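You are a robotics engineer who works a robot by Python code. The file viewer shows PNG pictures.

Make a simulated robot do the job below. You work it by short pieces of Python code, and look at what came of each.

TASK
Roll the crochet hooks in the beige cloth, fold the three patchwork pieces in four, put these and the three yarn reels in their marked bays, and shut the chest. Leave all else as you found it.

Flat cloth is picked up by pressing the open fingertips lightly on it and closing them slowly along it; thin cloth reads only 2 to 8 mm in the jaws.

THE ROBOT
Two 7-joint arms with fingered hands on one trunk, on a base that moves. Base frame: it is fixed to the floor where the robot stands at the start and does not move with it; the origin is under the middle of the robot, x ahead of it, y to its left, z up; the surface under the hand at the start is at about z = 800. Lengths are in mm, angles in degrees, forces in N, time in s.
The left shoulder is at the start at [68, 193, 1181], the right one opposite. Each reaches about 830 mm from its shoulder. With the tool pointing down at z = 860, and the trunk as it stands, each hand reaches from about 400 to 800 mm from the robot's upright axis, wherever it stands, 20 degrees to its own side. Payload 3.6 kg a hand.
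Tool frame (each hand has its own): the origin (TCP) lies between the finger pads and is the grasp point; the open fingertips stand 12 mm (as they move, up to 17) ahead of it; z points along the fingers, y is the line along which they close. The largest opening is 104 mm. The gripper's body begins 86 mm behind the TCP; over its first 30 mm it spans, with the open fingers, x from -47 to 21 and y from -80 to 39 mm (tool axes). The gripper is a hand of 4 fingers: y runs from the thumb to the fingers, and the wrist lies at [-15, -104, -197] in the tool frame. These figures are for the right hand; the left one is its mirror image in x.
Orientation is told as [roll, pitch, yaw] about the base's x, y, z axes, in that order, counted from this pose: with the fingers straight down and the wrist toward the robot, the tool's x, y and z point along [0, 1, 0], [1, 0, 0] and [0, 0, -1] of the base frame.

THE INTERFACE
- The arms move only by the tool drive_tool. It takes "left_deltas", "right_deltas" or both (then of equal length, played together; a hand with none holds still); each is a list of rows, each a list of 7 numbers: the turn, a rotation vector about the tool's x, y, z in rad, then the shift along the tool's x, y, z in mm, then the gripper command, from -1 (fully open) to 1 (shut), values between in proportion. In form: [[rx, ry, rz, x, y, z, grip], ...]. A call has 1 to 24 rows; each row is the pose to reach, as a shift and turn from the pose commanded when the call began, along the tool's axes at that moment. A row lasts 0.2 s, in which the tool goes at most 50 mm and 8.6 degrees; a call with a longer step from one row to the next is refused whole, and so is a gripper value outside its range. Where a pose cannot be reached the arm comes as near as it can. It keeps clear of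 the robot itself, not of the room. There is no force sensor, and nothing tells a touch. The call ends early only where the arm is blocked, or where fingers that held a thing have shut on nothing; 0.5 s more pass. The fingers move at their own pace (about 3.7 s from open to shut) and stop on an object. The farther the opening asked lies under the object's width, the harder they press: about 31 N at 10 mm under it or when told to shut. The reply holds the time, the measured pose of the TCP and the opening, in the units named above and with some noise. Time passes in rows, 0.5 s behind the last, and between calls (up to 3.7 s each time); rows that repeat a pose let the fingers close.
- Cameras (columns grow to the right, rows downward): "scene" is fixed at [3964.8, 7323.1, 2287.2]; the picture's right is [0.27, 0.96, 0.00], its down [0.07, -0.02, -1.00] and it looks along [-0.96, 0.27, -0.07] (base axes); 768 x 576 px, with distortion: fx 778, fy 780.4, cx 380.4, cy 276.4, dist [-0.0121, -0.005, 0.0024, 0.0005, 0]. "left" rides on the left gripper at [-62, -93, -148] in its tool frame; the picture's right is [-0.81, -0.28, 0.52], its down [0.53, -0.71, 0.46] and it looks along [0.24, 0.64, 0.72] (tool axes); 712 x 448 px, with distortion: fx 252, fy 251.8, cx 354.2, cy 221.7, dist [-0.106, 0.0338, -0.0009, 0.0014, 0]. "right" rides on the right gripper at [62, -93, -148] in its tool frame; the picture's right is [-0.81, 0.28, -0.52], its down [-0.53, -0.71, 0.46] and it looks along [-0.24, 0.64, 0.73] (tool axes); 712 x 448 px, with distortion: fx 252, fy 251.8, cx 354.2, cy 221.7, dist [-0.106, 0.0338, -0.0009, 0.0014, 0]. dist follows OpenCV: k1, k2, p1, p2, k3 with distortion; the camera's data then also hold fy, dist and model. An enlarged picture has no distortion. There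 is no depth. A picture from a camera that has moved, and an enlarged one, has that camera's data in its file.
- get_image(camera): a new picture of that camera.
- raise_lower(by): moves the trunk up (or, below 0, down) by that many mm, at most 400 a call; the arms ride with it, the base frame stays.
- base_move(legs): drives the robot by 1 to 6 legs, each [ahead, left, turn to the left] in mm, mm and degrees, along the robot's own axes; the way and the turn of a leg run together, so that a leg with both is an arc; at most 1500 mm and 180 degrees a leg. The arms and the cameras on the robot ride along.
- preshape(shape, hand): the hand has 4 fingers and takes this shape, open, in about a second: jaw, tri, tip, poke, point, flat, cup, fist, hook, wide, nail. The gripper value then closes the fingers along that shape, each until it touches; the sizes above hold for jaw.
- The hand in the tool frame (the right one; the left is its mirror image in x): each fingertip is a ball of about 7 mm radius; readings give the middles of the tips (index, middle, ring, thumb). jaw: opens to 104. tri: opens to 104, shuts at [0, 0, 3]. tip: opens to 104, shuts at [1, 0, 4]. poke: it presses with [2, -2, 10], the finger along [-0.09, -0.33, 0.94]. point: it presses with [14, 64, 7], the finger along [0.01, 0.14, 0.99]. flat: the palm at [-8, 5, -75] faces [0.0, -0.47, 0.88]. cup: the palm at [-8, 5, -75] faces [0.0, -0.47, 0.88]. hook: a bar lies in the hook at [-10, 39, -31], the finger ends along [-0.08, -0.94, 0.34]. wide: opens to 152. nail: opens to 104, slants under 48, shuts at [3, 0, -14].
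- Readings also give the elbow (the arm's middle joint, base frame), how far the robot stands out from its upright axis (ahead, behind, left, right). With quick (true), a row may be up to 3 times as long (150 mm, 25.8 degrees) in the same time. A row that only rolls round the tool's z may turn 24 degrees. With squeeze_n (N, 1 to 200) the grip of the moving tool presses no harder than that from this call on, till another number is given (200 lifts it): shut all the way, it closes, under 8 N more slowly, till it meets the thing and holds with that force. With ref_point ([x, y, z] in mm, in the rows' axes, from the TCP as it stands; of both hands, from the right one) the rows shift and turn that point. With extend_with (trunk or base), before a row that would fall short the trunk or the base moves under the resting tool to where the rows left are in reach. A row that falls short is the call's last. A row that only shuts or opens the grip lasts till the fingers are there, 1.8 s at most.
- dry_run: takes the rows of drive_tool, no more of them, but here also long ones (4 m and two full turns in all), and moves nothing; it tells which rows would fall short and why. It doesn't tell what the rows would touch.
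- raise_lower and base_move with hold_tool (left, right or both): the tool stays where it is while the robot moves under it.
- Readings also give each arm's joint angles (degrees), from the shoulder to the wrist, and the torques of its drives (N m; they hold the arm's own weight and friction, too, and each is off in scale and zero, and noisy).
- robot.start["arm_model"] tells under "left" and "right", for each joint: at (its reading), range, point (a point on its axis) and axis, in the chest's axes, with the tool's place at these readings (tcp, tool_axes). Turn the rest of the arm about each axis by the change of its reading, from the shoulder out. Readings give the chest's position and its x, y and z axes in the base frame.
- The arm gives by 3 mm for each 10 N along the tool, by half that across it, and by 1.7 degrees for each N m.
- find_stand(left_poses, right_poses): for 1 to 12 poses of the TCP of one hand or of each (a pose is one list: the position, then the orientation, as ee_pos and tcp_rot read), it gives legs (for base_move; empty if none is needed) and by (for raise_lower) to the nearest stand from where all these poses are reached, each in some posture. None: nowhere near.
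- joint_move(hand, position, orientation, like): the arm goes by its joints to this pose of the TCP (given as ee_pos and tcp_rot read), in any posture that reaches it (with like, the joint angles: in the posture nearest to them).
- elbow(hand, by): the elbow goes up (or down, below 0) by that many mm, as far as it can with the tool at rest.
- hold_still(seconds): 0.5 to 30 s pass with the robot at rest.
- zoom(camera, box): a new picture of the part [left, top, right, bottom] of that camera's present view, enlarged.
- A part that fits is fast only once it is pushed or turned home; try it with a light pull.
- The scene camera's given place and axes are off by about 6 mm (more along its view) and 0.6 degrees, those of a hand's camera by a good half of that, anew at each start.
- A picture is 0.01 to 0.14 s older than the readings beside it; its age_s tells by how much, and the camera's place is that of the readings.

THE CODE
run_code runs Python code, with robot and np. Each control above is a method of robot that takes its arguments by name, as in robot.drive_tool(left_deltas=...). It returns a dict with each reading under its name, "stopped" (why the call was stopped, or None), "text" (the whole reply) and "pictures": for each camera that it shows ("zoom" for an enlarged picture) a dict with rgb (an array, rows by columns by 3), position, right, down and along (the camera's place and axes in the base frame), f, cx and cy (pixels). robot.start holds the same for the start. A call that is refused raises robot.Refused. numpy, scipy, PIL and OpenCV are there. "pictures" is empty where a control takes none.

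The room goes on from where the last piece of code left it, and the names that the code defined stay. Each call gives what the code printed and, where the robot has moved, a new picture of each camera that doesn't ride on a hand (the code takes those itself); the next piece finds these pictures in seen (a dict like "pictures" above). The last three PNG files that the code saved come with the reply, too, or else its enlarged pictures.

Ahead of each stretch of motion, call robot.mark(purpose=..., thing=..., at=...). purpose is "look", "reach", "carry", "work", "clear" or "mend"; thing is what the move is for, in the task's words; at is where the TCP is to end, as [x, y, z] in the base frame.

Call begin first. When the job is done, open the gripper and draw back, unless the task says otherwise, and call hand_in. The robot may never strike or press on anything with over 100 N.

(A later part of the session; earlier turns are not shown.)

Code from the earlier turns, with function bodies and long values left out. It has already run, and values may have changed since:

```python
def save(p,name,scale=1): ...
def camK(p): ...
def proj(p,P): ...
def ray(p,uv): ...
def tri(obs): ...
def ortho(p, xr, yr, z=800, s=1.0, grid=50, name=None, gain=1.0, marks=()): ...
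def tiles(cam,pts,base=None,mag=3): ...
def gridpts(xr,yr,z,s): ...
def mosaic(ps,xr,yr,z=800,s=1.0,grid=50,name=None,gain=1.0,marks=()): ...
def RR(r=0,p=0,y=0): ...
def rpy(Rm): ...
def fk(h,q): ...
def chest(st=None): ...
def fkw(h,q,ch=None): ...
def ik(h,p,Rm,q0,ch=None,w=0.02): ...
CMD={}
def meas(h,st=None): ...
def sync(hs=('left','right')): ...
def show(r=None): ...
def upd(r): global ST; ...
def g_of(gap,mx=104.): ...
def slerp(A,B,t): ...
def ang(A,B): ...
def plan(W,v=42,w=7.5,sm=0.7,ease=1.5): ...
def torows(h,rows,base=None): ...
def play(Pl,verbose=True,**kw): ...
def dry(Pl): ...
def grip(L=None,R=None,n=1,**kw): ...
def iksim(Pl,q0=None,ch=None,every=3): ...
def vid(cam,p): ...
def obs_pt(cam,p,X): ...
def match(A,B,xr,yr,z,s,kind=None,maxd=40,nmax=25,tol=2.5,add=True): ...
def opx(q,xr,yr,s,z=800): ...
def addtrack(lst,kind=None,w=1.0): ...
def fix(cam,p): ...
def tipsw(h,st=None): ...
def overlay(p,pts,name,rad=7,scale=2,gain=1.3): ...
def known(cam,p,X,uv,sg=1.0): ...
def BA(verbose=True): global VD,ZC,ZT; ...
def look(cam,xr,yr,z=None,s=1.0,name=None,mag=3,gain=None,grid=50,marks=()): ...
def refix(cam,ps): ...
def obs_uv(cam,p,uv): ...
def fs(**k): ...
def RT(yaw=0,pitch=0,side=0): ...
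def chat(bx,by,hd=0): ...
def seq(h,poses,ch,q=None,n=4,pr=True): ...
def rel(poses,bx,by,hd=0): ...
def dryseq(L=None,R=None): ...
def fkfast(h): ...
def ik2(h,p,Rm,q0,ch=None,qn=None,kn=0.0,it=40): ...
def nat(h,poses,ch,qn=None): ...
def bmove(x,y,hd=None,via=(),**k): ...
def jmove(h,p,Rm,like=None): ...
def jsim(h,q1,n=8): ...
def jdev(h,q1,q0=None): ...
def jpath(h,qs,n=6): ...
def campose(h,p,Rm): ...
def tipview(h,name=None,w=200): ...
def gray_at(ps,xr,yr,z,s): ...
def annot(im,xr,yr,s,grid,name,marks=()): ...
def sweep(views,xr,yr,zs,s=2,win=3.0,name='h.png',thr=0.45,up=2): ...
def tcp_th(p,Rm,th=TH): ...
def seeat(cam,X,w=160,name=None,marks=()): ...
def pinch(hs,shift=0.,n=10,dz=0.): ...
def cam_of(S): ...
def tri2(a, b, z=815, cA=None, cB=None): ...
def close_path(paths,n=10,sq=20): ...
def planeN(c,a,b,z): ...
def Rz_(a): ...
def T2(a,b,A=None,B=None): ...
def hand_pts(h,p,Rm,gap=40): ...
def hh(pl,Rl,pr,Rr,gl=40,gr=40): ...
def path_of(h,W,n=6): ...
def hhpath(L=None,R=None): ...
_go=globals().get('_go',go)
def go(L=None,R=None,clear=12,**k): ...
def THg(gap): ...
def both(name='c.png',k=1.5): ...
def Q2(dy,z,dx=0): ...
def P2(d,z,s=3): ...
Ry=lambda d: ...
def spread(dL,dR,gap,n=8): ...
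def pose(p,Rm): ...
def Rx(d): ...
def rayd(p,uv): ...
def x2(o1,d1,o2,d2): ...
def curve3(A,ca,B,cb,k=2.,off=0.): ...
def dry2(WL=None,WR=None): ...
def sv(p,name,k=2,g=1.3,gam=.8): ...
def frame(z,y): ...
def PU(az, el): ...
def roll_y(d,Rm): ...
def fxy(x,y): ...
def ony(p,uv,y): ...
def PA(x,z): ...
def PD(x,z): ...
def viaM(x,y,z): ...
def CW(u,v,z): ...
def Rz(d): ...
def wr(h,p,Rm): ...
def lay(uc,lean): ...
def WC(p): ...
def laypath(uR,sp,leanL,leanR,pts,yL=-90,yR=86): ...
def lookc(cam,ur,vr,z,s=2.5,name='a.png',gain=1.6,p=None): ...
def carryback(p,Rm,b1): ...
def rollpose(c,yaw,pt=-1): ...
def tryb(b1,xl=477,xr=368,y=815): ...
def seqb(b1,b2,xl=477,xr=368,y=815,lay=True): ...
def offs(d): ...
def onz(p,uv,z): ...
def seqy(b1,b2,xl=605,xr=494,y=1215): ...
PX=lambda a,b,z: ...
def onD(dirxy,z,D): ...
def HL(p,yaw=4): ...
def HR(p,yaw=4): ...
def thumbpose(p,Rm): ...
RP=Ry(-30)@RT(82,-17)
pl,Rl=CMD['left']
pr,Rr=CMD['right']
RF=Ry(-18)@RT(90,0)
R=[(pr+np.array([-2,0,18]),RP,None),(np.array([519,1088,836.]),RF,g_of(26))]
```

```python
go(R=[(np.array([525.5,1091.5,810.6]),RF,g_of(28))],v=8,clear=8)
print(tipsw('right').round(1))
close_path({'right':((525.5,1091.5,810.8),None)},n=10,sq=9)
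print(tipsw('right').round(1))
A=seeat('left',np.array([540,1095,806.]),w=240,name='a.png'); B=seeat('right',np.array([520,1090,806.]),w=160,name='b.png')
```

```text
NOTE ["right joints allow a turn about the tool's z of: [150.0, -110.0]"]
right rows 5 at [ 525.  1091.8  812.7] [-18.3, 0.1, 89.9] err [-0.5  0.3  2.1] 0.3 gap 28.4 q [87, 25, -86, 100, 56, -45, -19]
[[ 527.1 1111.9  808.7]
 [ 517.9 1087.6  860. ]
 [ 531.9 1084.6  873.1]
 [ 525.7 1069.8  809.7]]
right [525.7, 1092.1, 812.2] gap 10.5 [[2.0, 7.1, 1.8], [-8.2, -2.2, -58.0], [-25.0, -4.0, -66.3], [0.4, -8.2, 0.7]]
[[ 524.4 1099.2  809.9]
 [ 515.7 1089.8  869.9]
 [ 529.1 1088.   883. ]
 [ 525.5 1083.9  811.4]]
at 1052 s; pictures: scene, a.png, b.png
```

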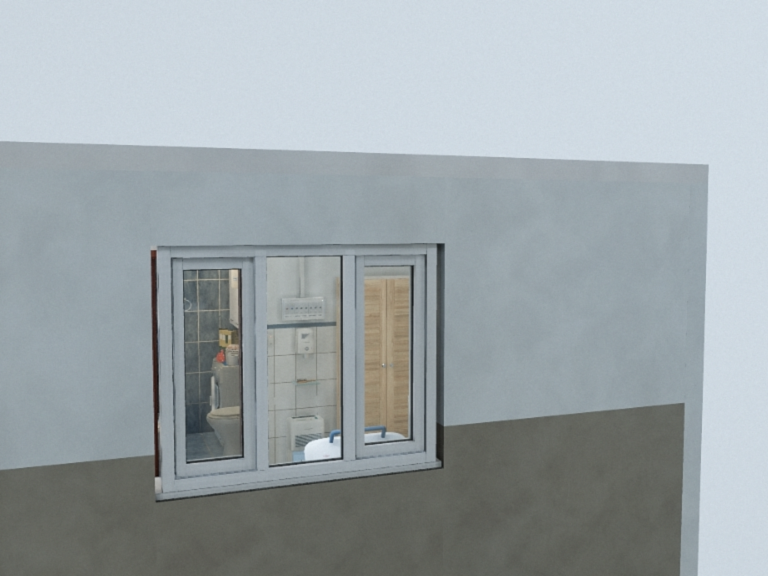

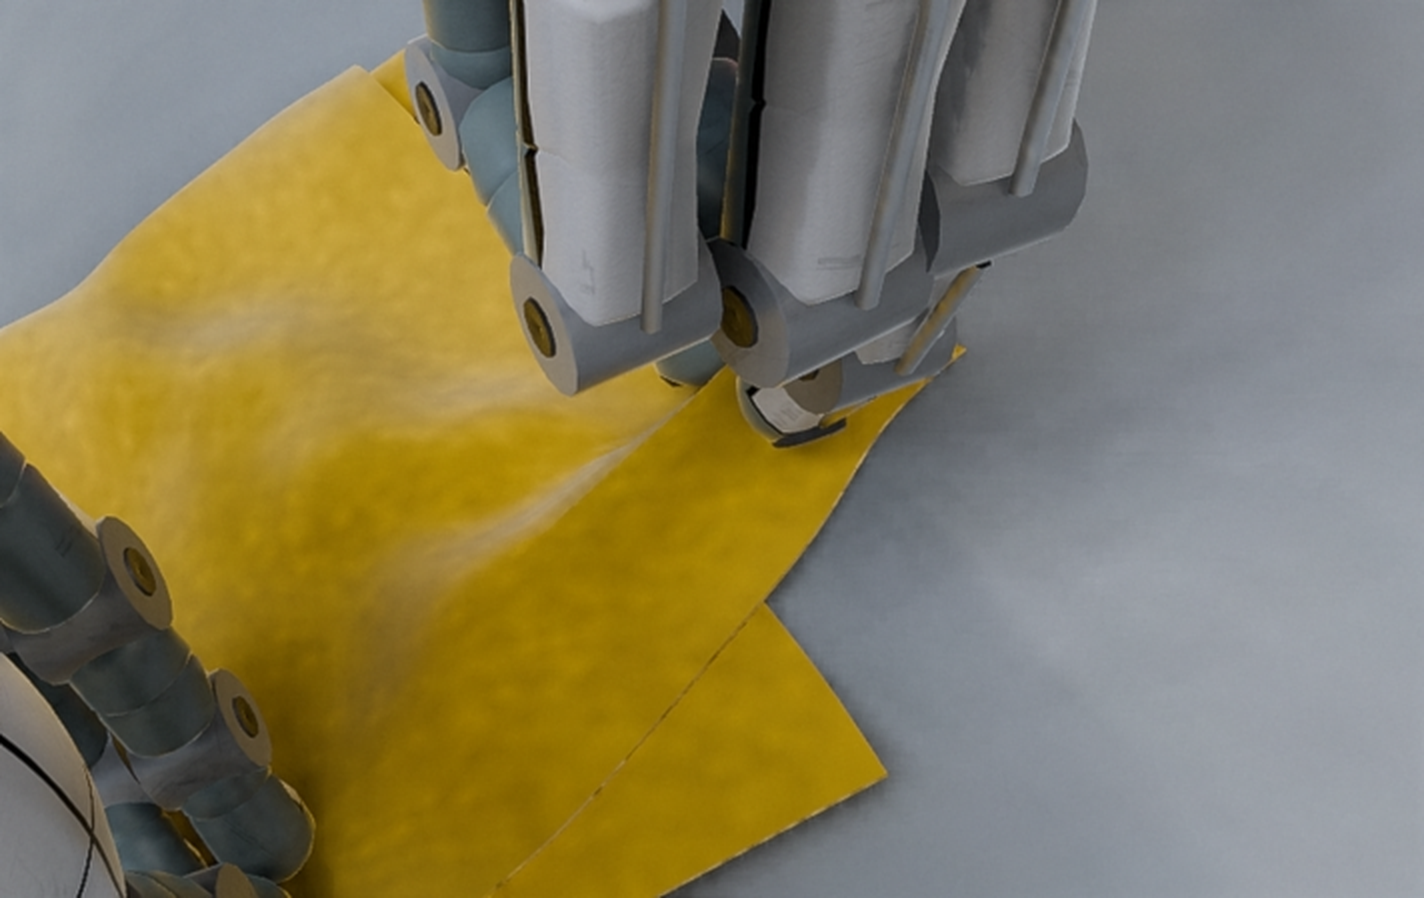

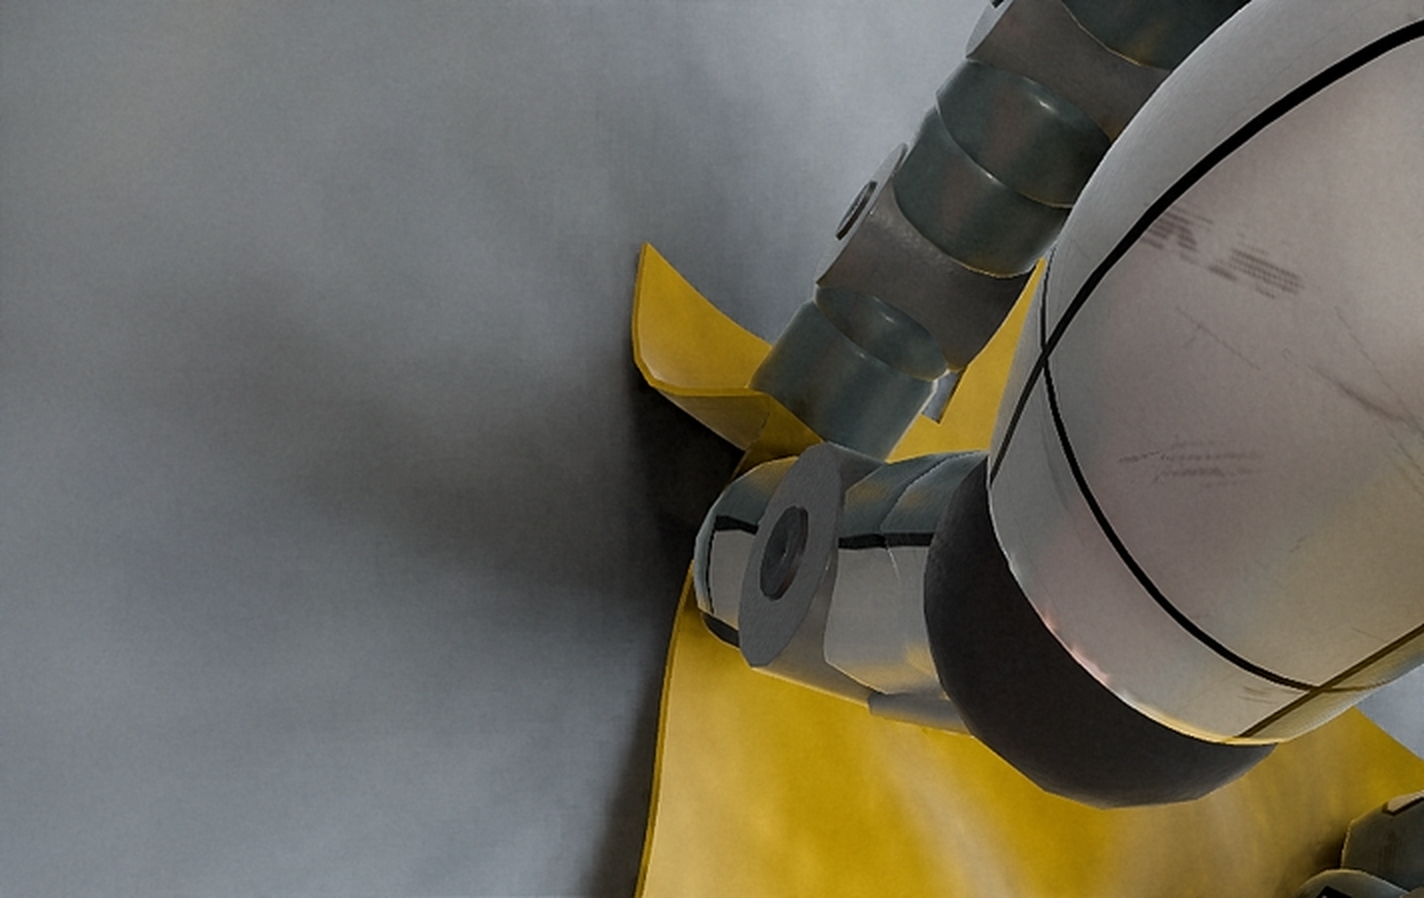

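```python
RF2=Rz(-10)@Ry(-31)@RT(90,0)
R=[(np.array([534,1091,832.]),slerp(RF,RF2,.4),None),(np.array([549,1089,830.]),slerp(RF,RF2,.8),None),(np.array([557,1087,816.]),RF2,None)]
go(R=R,v=8,clear=5)
pl,Rl=CMD['left']
RS2=Rz(-10)@Ry(4)@RT(-90,0)
L=[(pl+np.array([2,0,30]),Rl,None),(np.array([606,1094,856.]),RS2,None)]
print([round(hh(w[0],w[1],*CMD['right'],5,5)) for w in L],hh(np.array([598,1094,812.]),RS2,*CMD['right'],5,5))
go(L=L,v=10,clear=3)
both('now.png',1.4)
SA=look('left',(480,730),(930,1160),z=806,s=4,grid=20,name='a.png')
SB=look('right',(480,730),(930,1160),z=806,s=4,grid=20,name='b.png')
```

```text
hand clearance 23
NOTE ["right joints allow a turn about the tool's z of: [130.0, -110.0]"]
right rows 9 at [ 557.2 1087.2  816.4] [-30.8, 0.1, 80.3] err [0.2 0.2 0.4] 0.4 gap 7.8 q [82, 24, -84, 103, 28, -50, -3]
[15, 7] 0.43717006867412067
hand clearance 7
NOTE ["left joints allow a turn about the tool's z of: [30.0, -220.0]"]
left rows 7 at [ 606.3 1094.4  855.9] [-3.9, 0.0, -100.0] err [ 0.3  0.4 -0.1] 0.1 gap 2.7 q [92, 25, -67, 61, 101, -79, -71]
at 1056 s; pictures: scene, now.png, a.png, b.png
```

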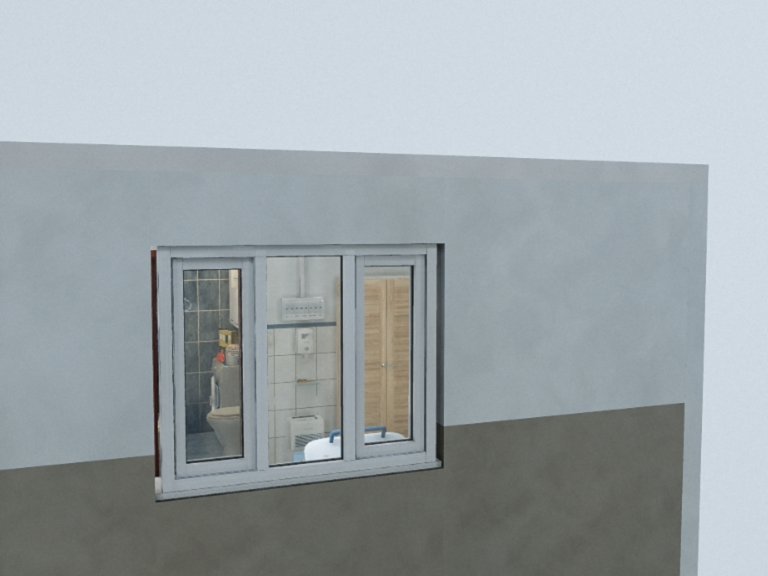

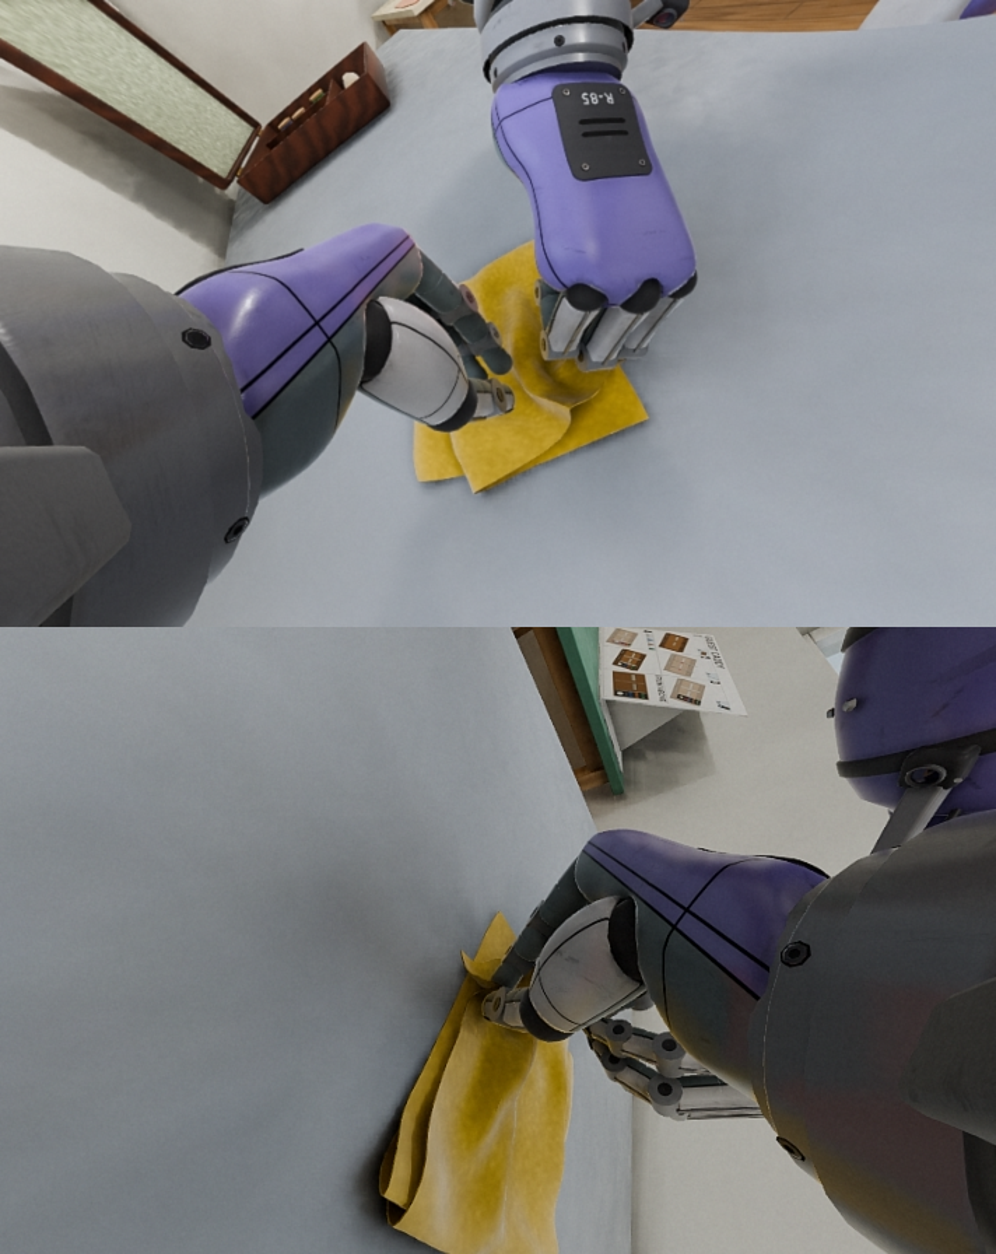

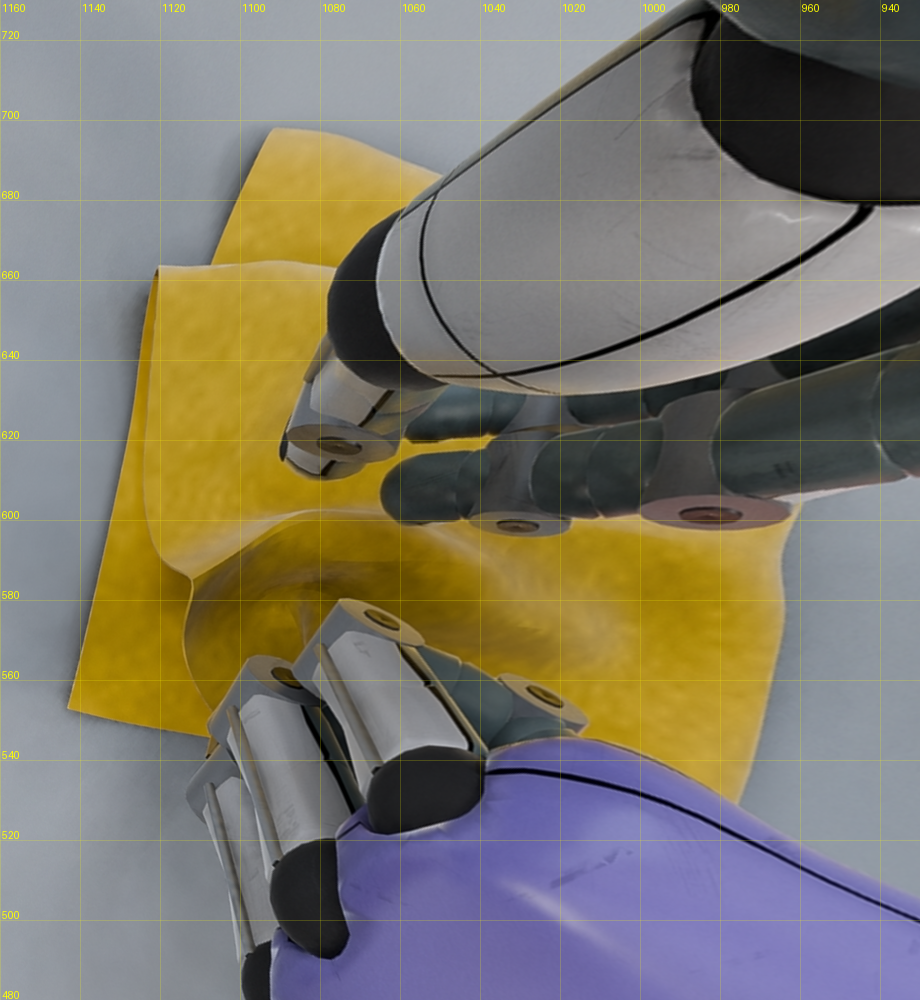

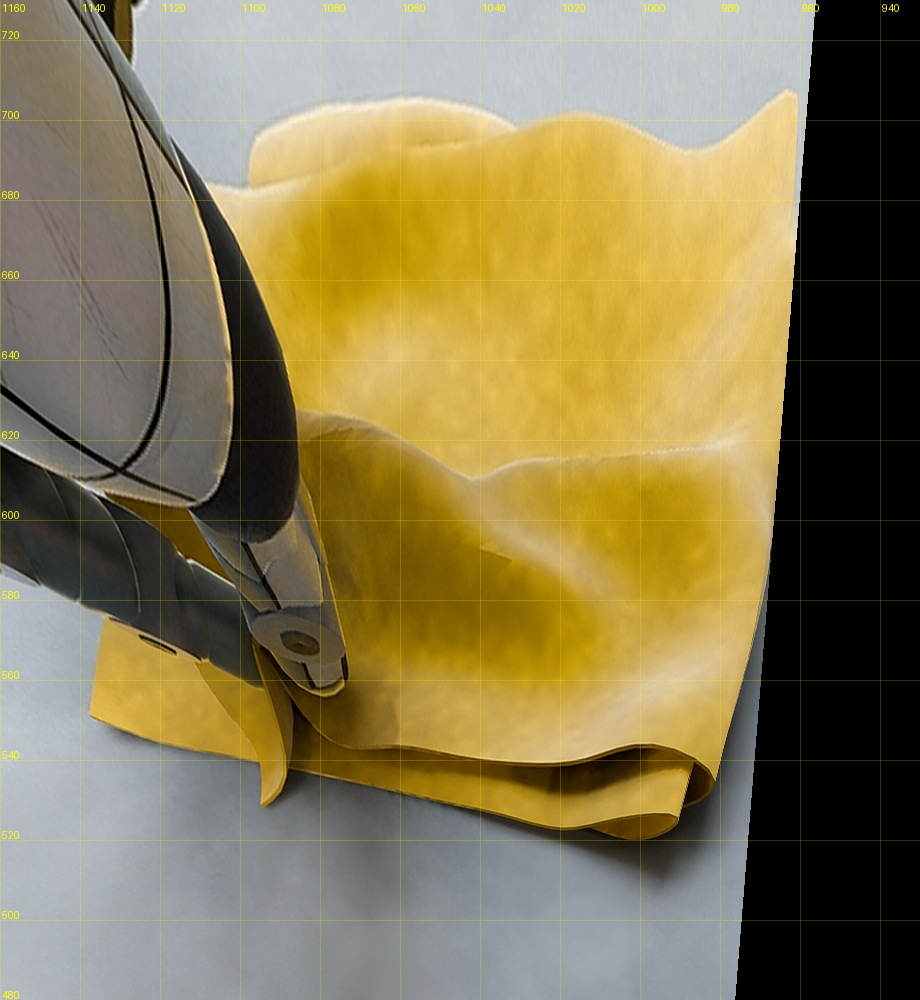

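```python
RS3=Rz(-10)@Ry(10)@RT(-90,-18)
tl=np.array([0.,-23.,3.])
lp=lambda p: np.array(p,float)-RS3@tl
W=[(590,1106,856),(583,1105,838),(596,1103,818),(612,1101,812),(632,1098,811)]
print([round(hh(lp(p),RS3,*CMD['right'],30,5)) for p in W])
d=dryseq(L=[(lp(p),RS3) for p in W])
print([lp(p).round() for p in W])
```

```text
[-7, -19, -4, 11, 28]
left hand would fall short: row 5 (row 5: the arm is stretched; short by 13.0 mm and 0.0 degrees; the last pose is in reach with the trunk moved by -150.0 mm; with extend_with the robot looks for a place from which the rows are in reach)
[array([ 588., 1085.,  866.]), array([ 581., 1084.,  848.]), array([ 594., 1082.,  828.]), array([ 610., 1080.,  822.]), array([ 630., 1077.,  821.])]
at 1056 s; pictures: scene
```

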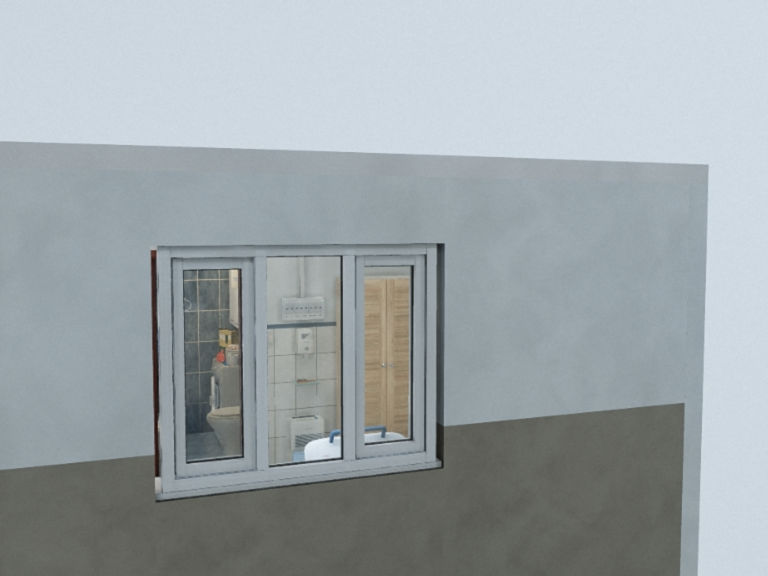

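```python
def hand_pts2(h,p,Rm,gap,shape):
    s=1 if h=='right' else -1; o=(gap+15)/2
    caps=[((62,-93,-148),(20,-80,-160),22),((-12,15,-75),(-12,-60,-140),36),((-12,-60,-140),(-15,-104,-197),42),
          ((6,45,-65),(4,o+20,-25),11),((4,o+20,-25),(3,o,3),9),((0,-45,-65),(0,-o-16,-22),15),((0,-o-16,-22),(0,-o,3),10)]
    if shape=='tip': caps+=[((-28,45,-65),(-27,30,-28),11),((-11,45,-65),(-10,30,-28),11),((-27,30,-28),(-25,-4,-55),10)]
    else: caps+=[((-28,45,-65),(-28,o+22,-25),11),((-28,o+22,-25),(-28,o,0),10)]
    P=[];r=[]
    for a,b,rr in caps:
        for t in np.linspace(0,1,7):
            q=(np.array(a)*(1-t)+np.array(b)*t)*np.array([s,1,1]); P.append(np.array(p)+Rm@q); r.append(rr)
    return np.array(P),np.array(r)
def hh2(pl,Rl,pr,Rr,gl,gr,sl='jaw',sr='tip'):
    A,ra=hand_pts2('left',pl,Rl,gl,sl); B,rb=hand_pts2('right',pr,Rr,gr,sr)
    return float((np.linalg.norm(A[:,None]-B[None],axis=2)-ra[:,None]-rb[None]).min())
pr=CMD['right'][0]
W=[(594,1106,856),(586,1105,838),(597,1103,820),(612,1101,812),(680,1092,812)]
for lr,yr_ in [(31,-10),(42,-10),(42,5),(48,0)]:
    Rr=Rz(yr_)@Ry(-lr)@RT(90,0)
    for ll,pit in [(0,-18),(-4,-28),(4,-18)]:
        RS3=Rz(-10)@Ry(ll)@RT(-90,pit)
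        print(lr,yr_,ll,pit,[round(hh2(np.array(p,float)-RS3@tl,RS3,pr,Rr,30,3)) for p in W])
    dryseq(R=[(pr,Rr)])
for ll in (0,-6,-14):
    RS3=Rz(-10)@Ry(ll)@RT(-90,-20); print(ll); dryseq(L=[(np.array(p,float)-RS3@tl,RS3) for p in W[2:]])
```

```text
31 -10 0 -18 [4, -3, 7, 21, 85]
31 -10 -4 -28 [4, -2, 3, 16, 79]
31 -10 4 -18 [4, -2, 10, 25, 90]
every row is in reach
42 -10 0 -18 [11, 3, 15, 30, 92]
42 -10 -4 -28 [11, 3, 17, 25, 86]
42 -10 4 -18 [11, 4, 16, 32, 97]
every row is in reach
42 5 0 -18 [19, 10, 18, 29, 95]
42 5 -4 -28 [19, 10, 18, 29, 93]
42 5 4 -18 [19, 11, 19, 30, 96]
every row is in reach
48 0 0 -18 [20, 11, 19, 29, 95]
48 0 -4 -28 [20, 12, 21, 29, 94]
48 0 4 -18 [20, 12, 20, 30, 96]
every row is in reach
0
left hand would fall short: row 3 (row 3: the arm is stretched; short by 35.0 mm and 0.0 degrees; the last pose is in reach with the trunk moved by -100.0 mm; with extend_with the robot looks for a place from which the rows are in reach)
-6
left hand would fall short: row 3 (row 3: the arm is stretched; short by 18.0 mm and 0.0 degrees; the last pose is in reach with the trunk moved by -150.0 mm; with extend_with the robot looks for a place from which the rows are in reach)
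-14
every row is in reach
at 1056 s; pictures: scene
```

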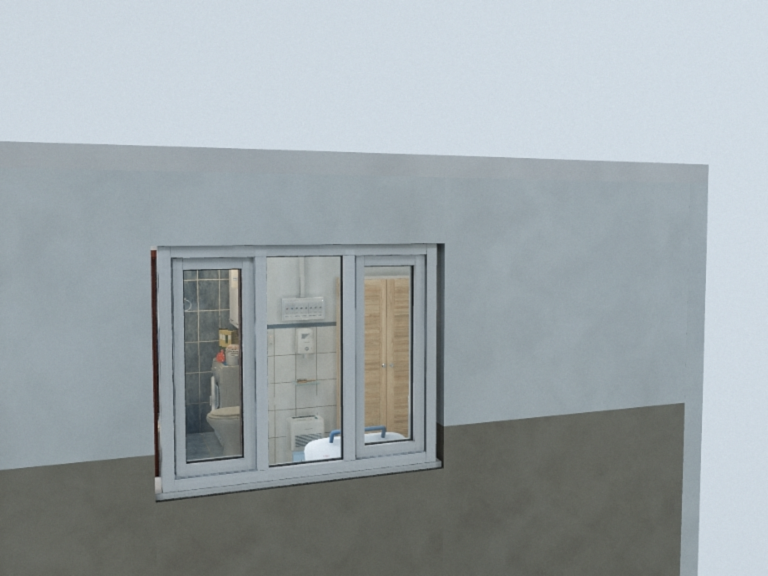

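```python
Rr=Rz(4)@Ry(-42)@RT(90,0)
def RSl(ll): return Rz(-10)@Ry(-ll)@RT(-90,-18)
def lw(p,ll,g=None): return (np.array(p,float)-RSl(ll)@tl,RSl(ll),g)
L=[lw((598,1106,856),0,g_of(30)),lw((586,1105,838),0),lw((597,1103,821),0),lw((612,1101,812.5),2),lw((628,1099,811.5),5)]
R=[(pr,Rr,None)]*5
print([round(hh2(w[0],w[1],pr,Rr,30,3)) for w in L])
d=dryseq(L=[w[:2] for w in L],R=[w[:2] for w in R])
if 'every row is in reach' in d['text']:
    _go(L=L,R=R,v=7)
    print(tipsw('left').round(1))
    both('now.png',1.4)
    SA=look('left',(480,730),(930,1160),z=806,s=4,grid=20,name='a.png')
    SB=look('right',(480,730),(930,1160),z=806,s=4,grid=20,name='b.png')
```

```text
[22, 9, 18, 28, 43]
every row is in reach
NOTE ["left joints allow a turn about the tool's z of: [20.0, -50.0]", "right joints allow a turn about the tool's z of: [90.0, -210.0]"]
left rows 15 at [ 623.5 1078.4  821.8] [5.1, -17.9, -101.7] err [-0.  -0.1  0.4] 0.2 gap 28.4 q [83, 23, -58, 49, 112, -75, -95]
right rows 15 at [ 557.  1086.9  816.2] [-41.9, 0.1, 94.1] err [ 0.  -0.1  0.2] 0.2 gap 7.8 q [82, 28, -88, 104, 24, -37, -14]
[[ 613.5 1057.7  824.1]
 [ 630.  1054.8  825.6]
 [ 646.2 1051.   830.7]
 [ 628.5 1099.3  811.5]]
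at 1059 s; pictures: scene, now.png, a.png, b.png
```

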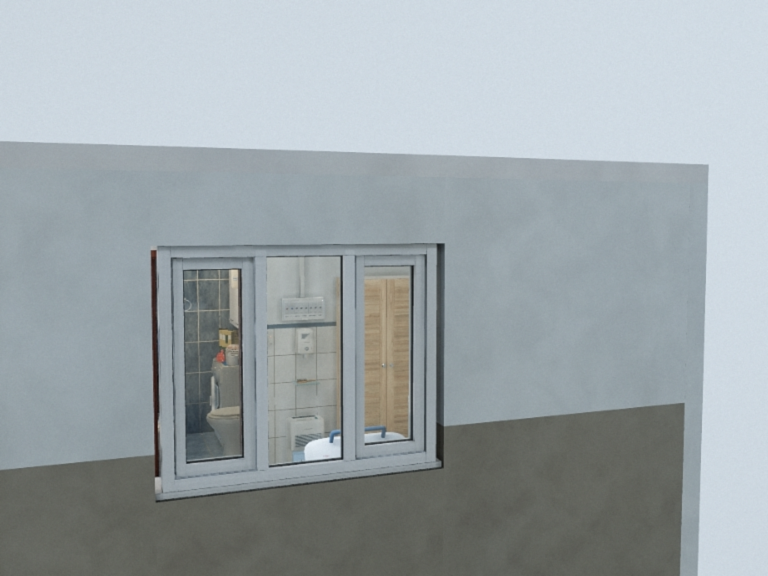

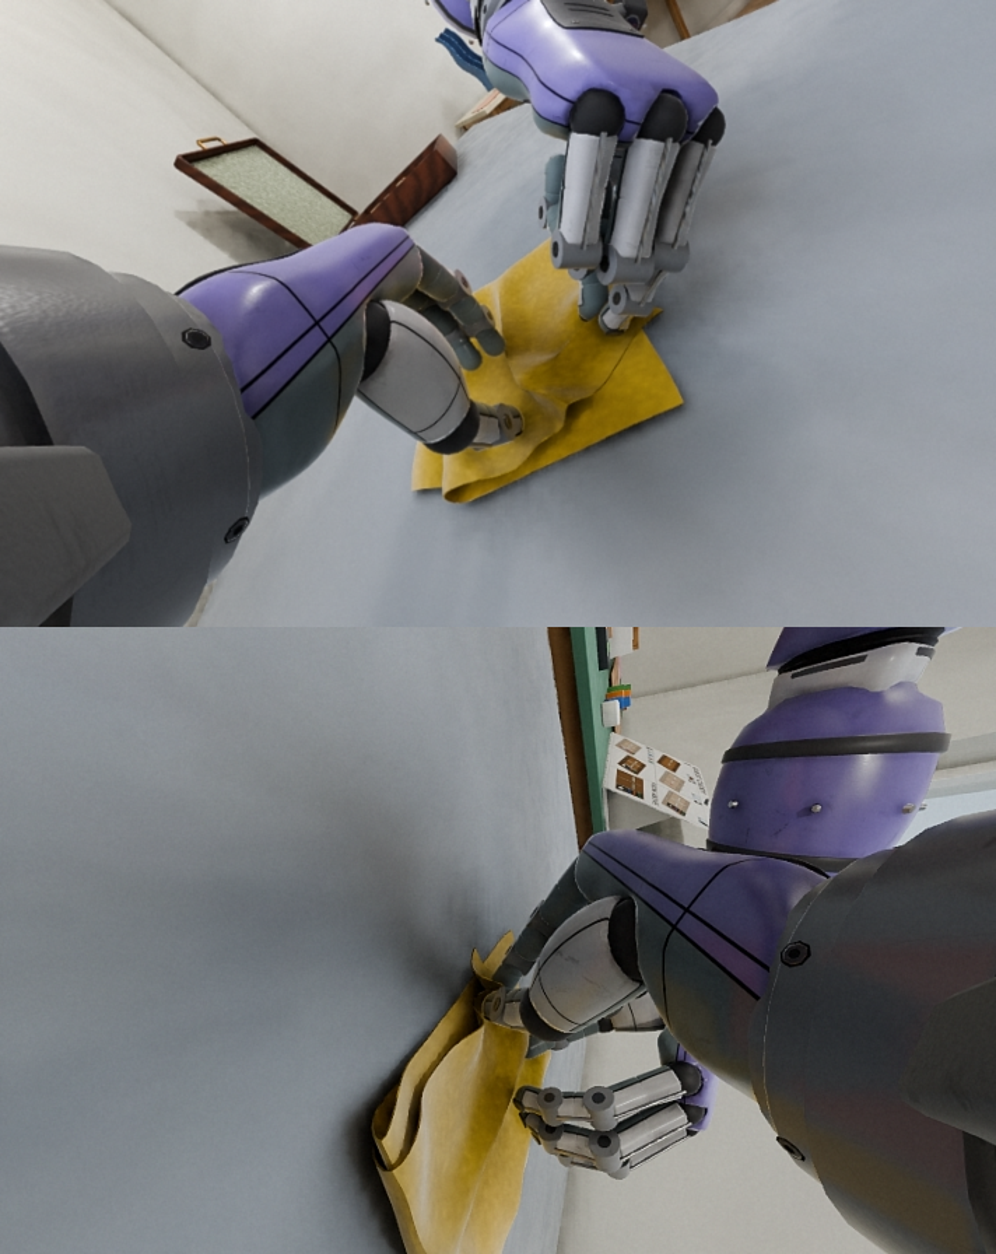

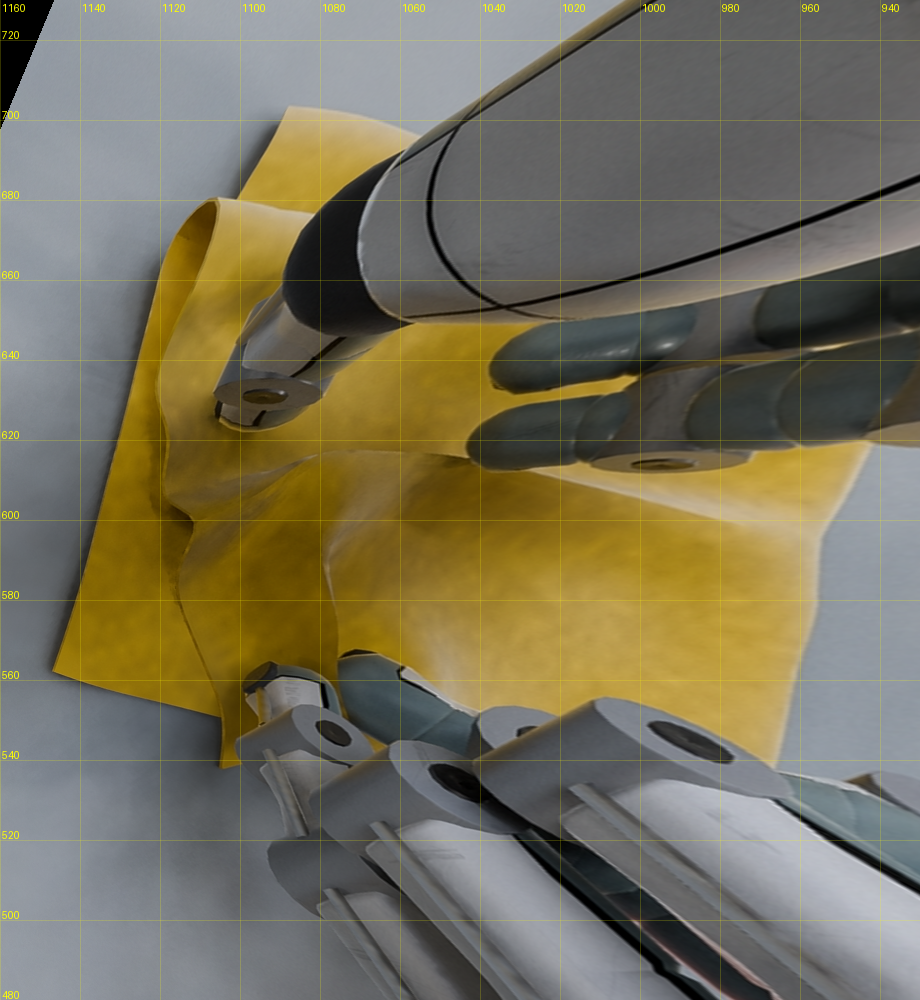

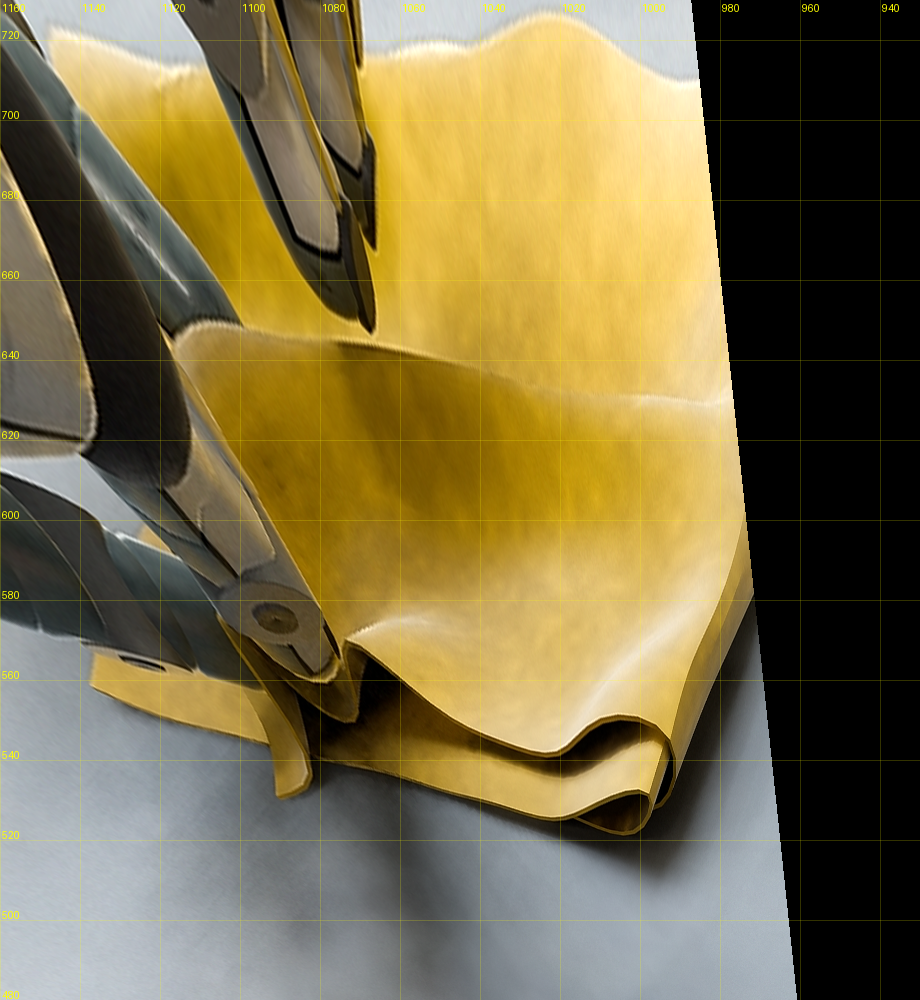

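```python
RQ=Rz(-10)@Ry(-14)@RT(-90,-3.3)
L=[(np.array([636,1078,838.]),slerp(CMD['left'][1],RQ,.5),None),(np.array([660,1079,838.]),RQ,None),(np.array([668,1079,811.0]),RQ,None)]
d=dryseq(L=[w[:2] for w in L])
if 'every row is in reach' in d['text']:
    _go(L=L,v=8)
    print(tipsw('left').round(1))
    both('now.png',1.4)
    SA=look('left',(480,730),(930,1160),z=806,s=4,grid=20,name='a.png')
```

```text
every row is in reach
NOTE ["left joints allow a turn about the tool's z of: [20.0, -130.0]"]
left rows 11 at [ 667.6 1079.3  813.9] [14.0, -3.1, -100.7] err [-0.4  0.3  2.9] 0.1 gap 28.6 q [87, 21, -62, 52, 98, -65, -90]
[[ 659.2 1059.2  809.3]
 [ 674.8 1055.6  813.7]
 [ 689.9 1051.1  821.1]
 [ 673.1 1102.1  809.6]]
at 1061 s; pictures: scene, now.png, a.png
```

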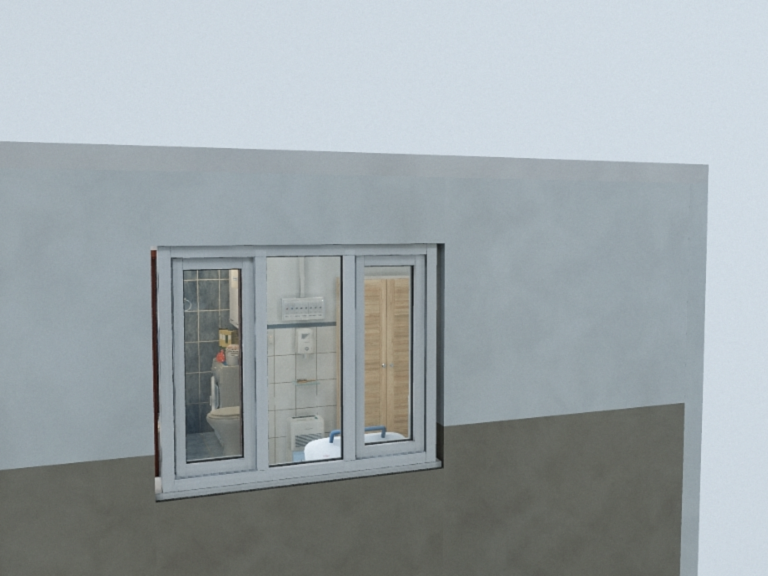

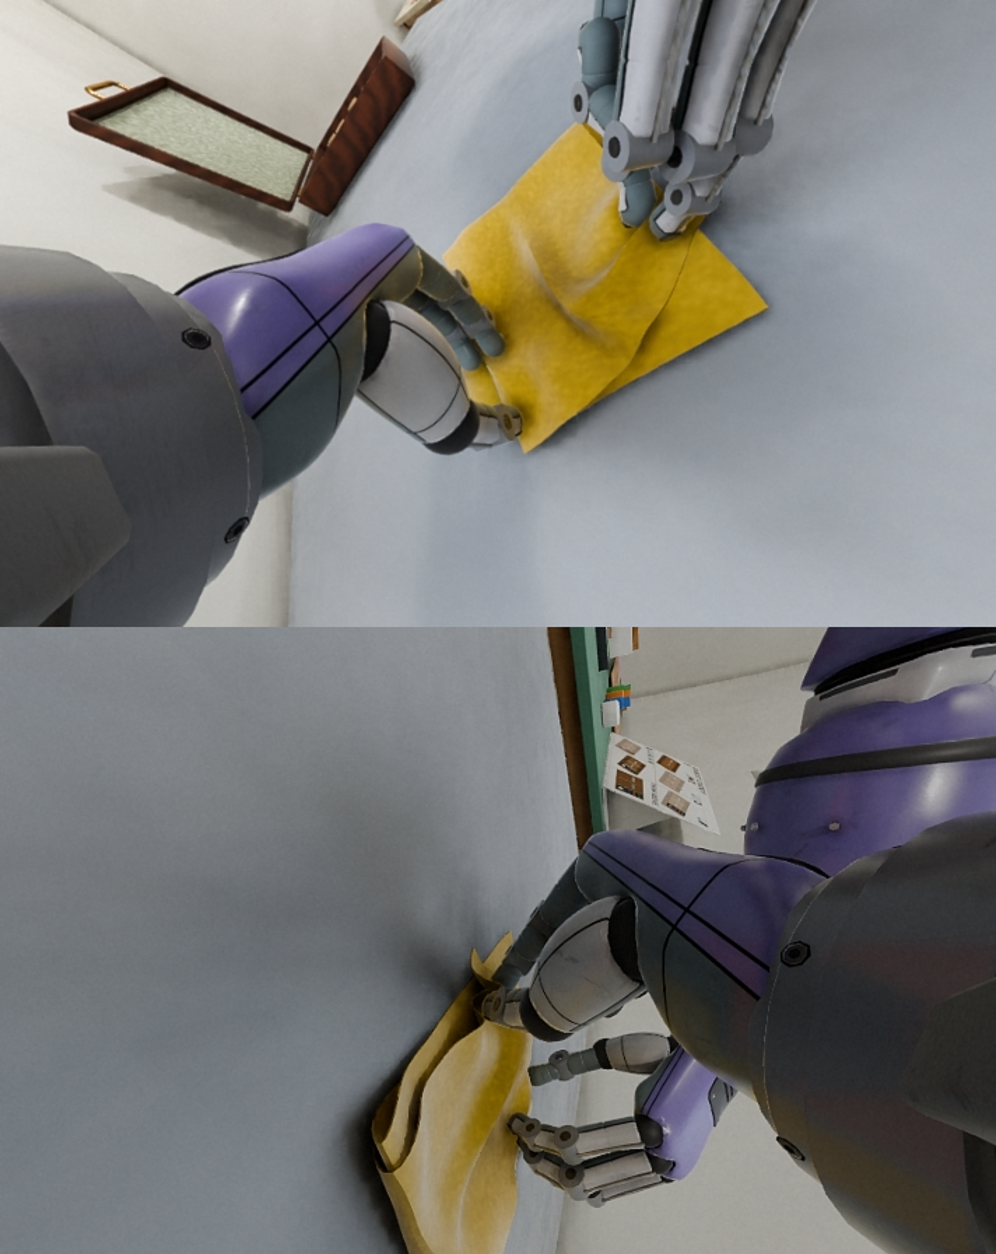

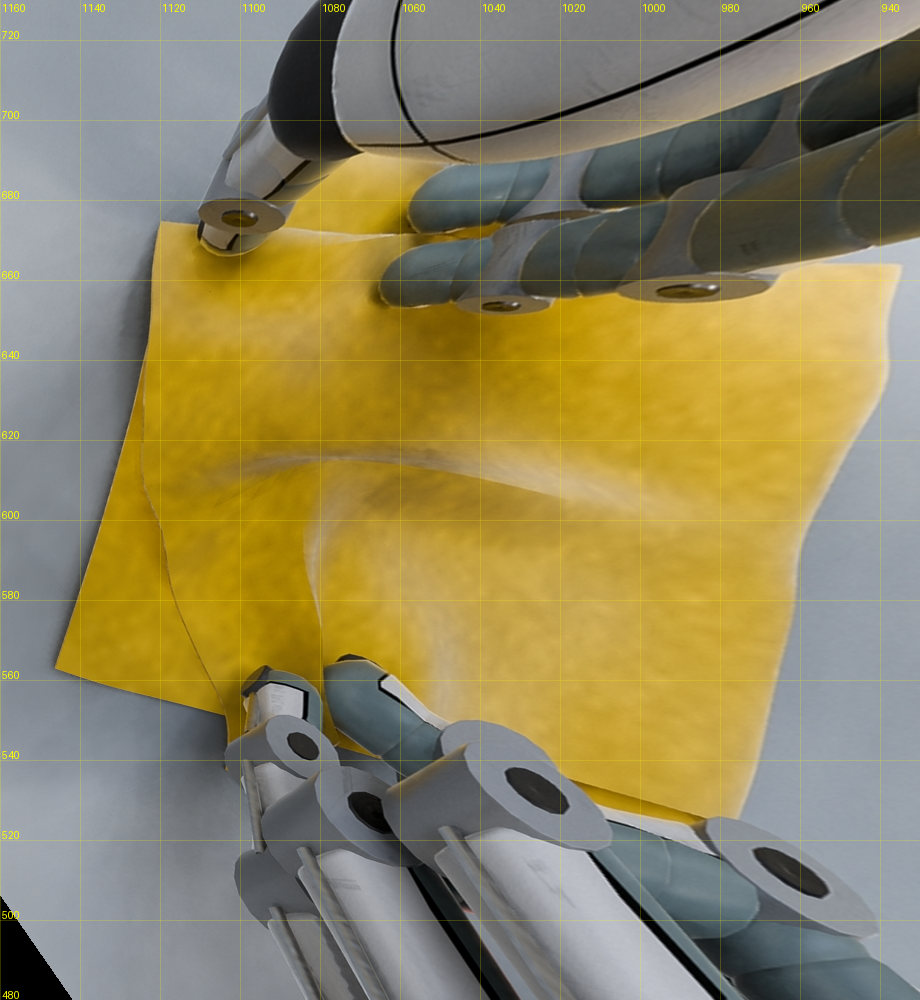

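```python
Rr2=Rz(-14)@Ry(-22)@RT(90,0)
_go(R=[(np.array([568,1099,815.]),Rr2,None)],v=6)
_go(R=[(np.array([570,1104,813.5]),Rr2,g_of(22)),(np.array([560,1100,850.]),Rr2,None),(np.array([525,1050,868.]),Rz(-14)@Ry(-14)@RT(90,0),None)],v=7)
both('now.png',1.4)
SA=look('left',(480,730),(930,1160),z=806,s=4,grid=20,name='a.png')
SB=look('right',(480,730),(930,1160),z=806,s=4,grid=20,name='b.png')
```

```text
NOTE ["right joints allow a turn about the tool's z of: [130.0, -100.0]"]
right rows 6 at [ 568.2 1099.3  815.7] [-22.2, 0.2, 76.0] err [0.2 0.3 0.7] 0.3 gap 7.8 q [85, 20, -83, 95, 39, -50, -2]
NOTE ["right joints allow a turn about the tool's z of: [130.0, -180.0]"]
right rows 17 at [ 524.8 1050.3  868.5] [-14.2, 0.0, 76.1] err [-0.2  0.3  0.5] 0.2 gap 22.1 q [89, 32, -80, 110, 53, -56, -2]
at 1067 s; pictures: scene, now.png, a.png, b.png
```

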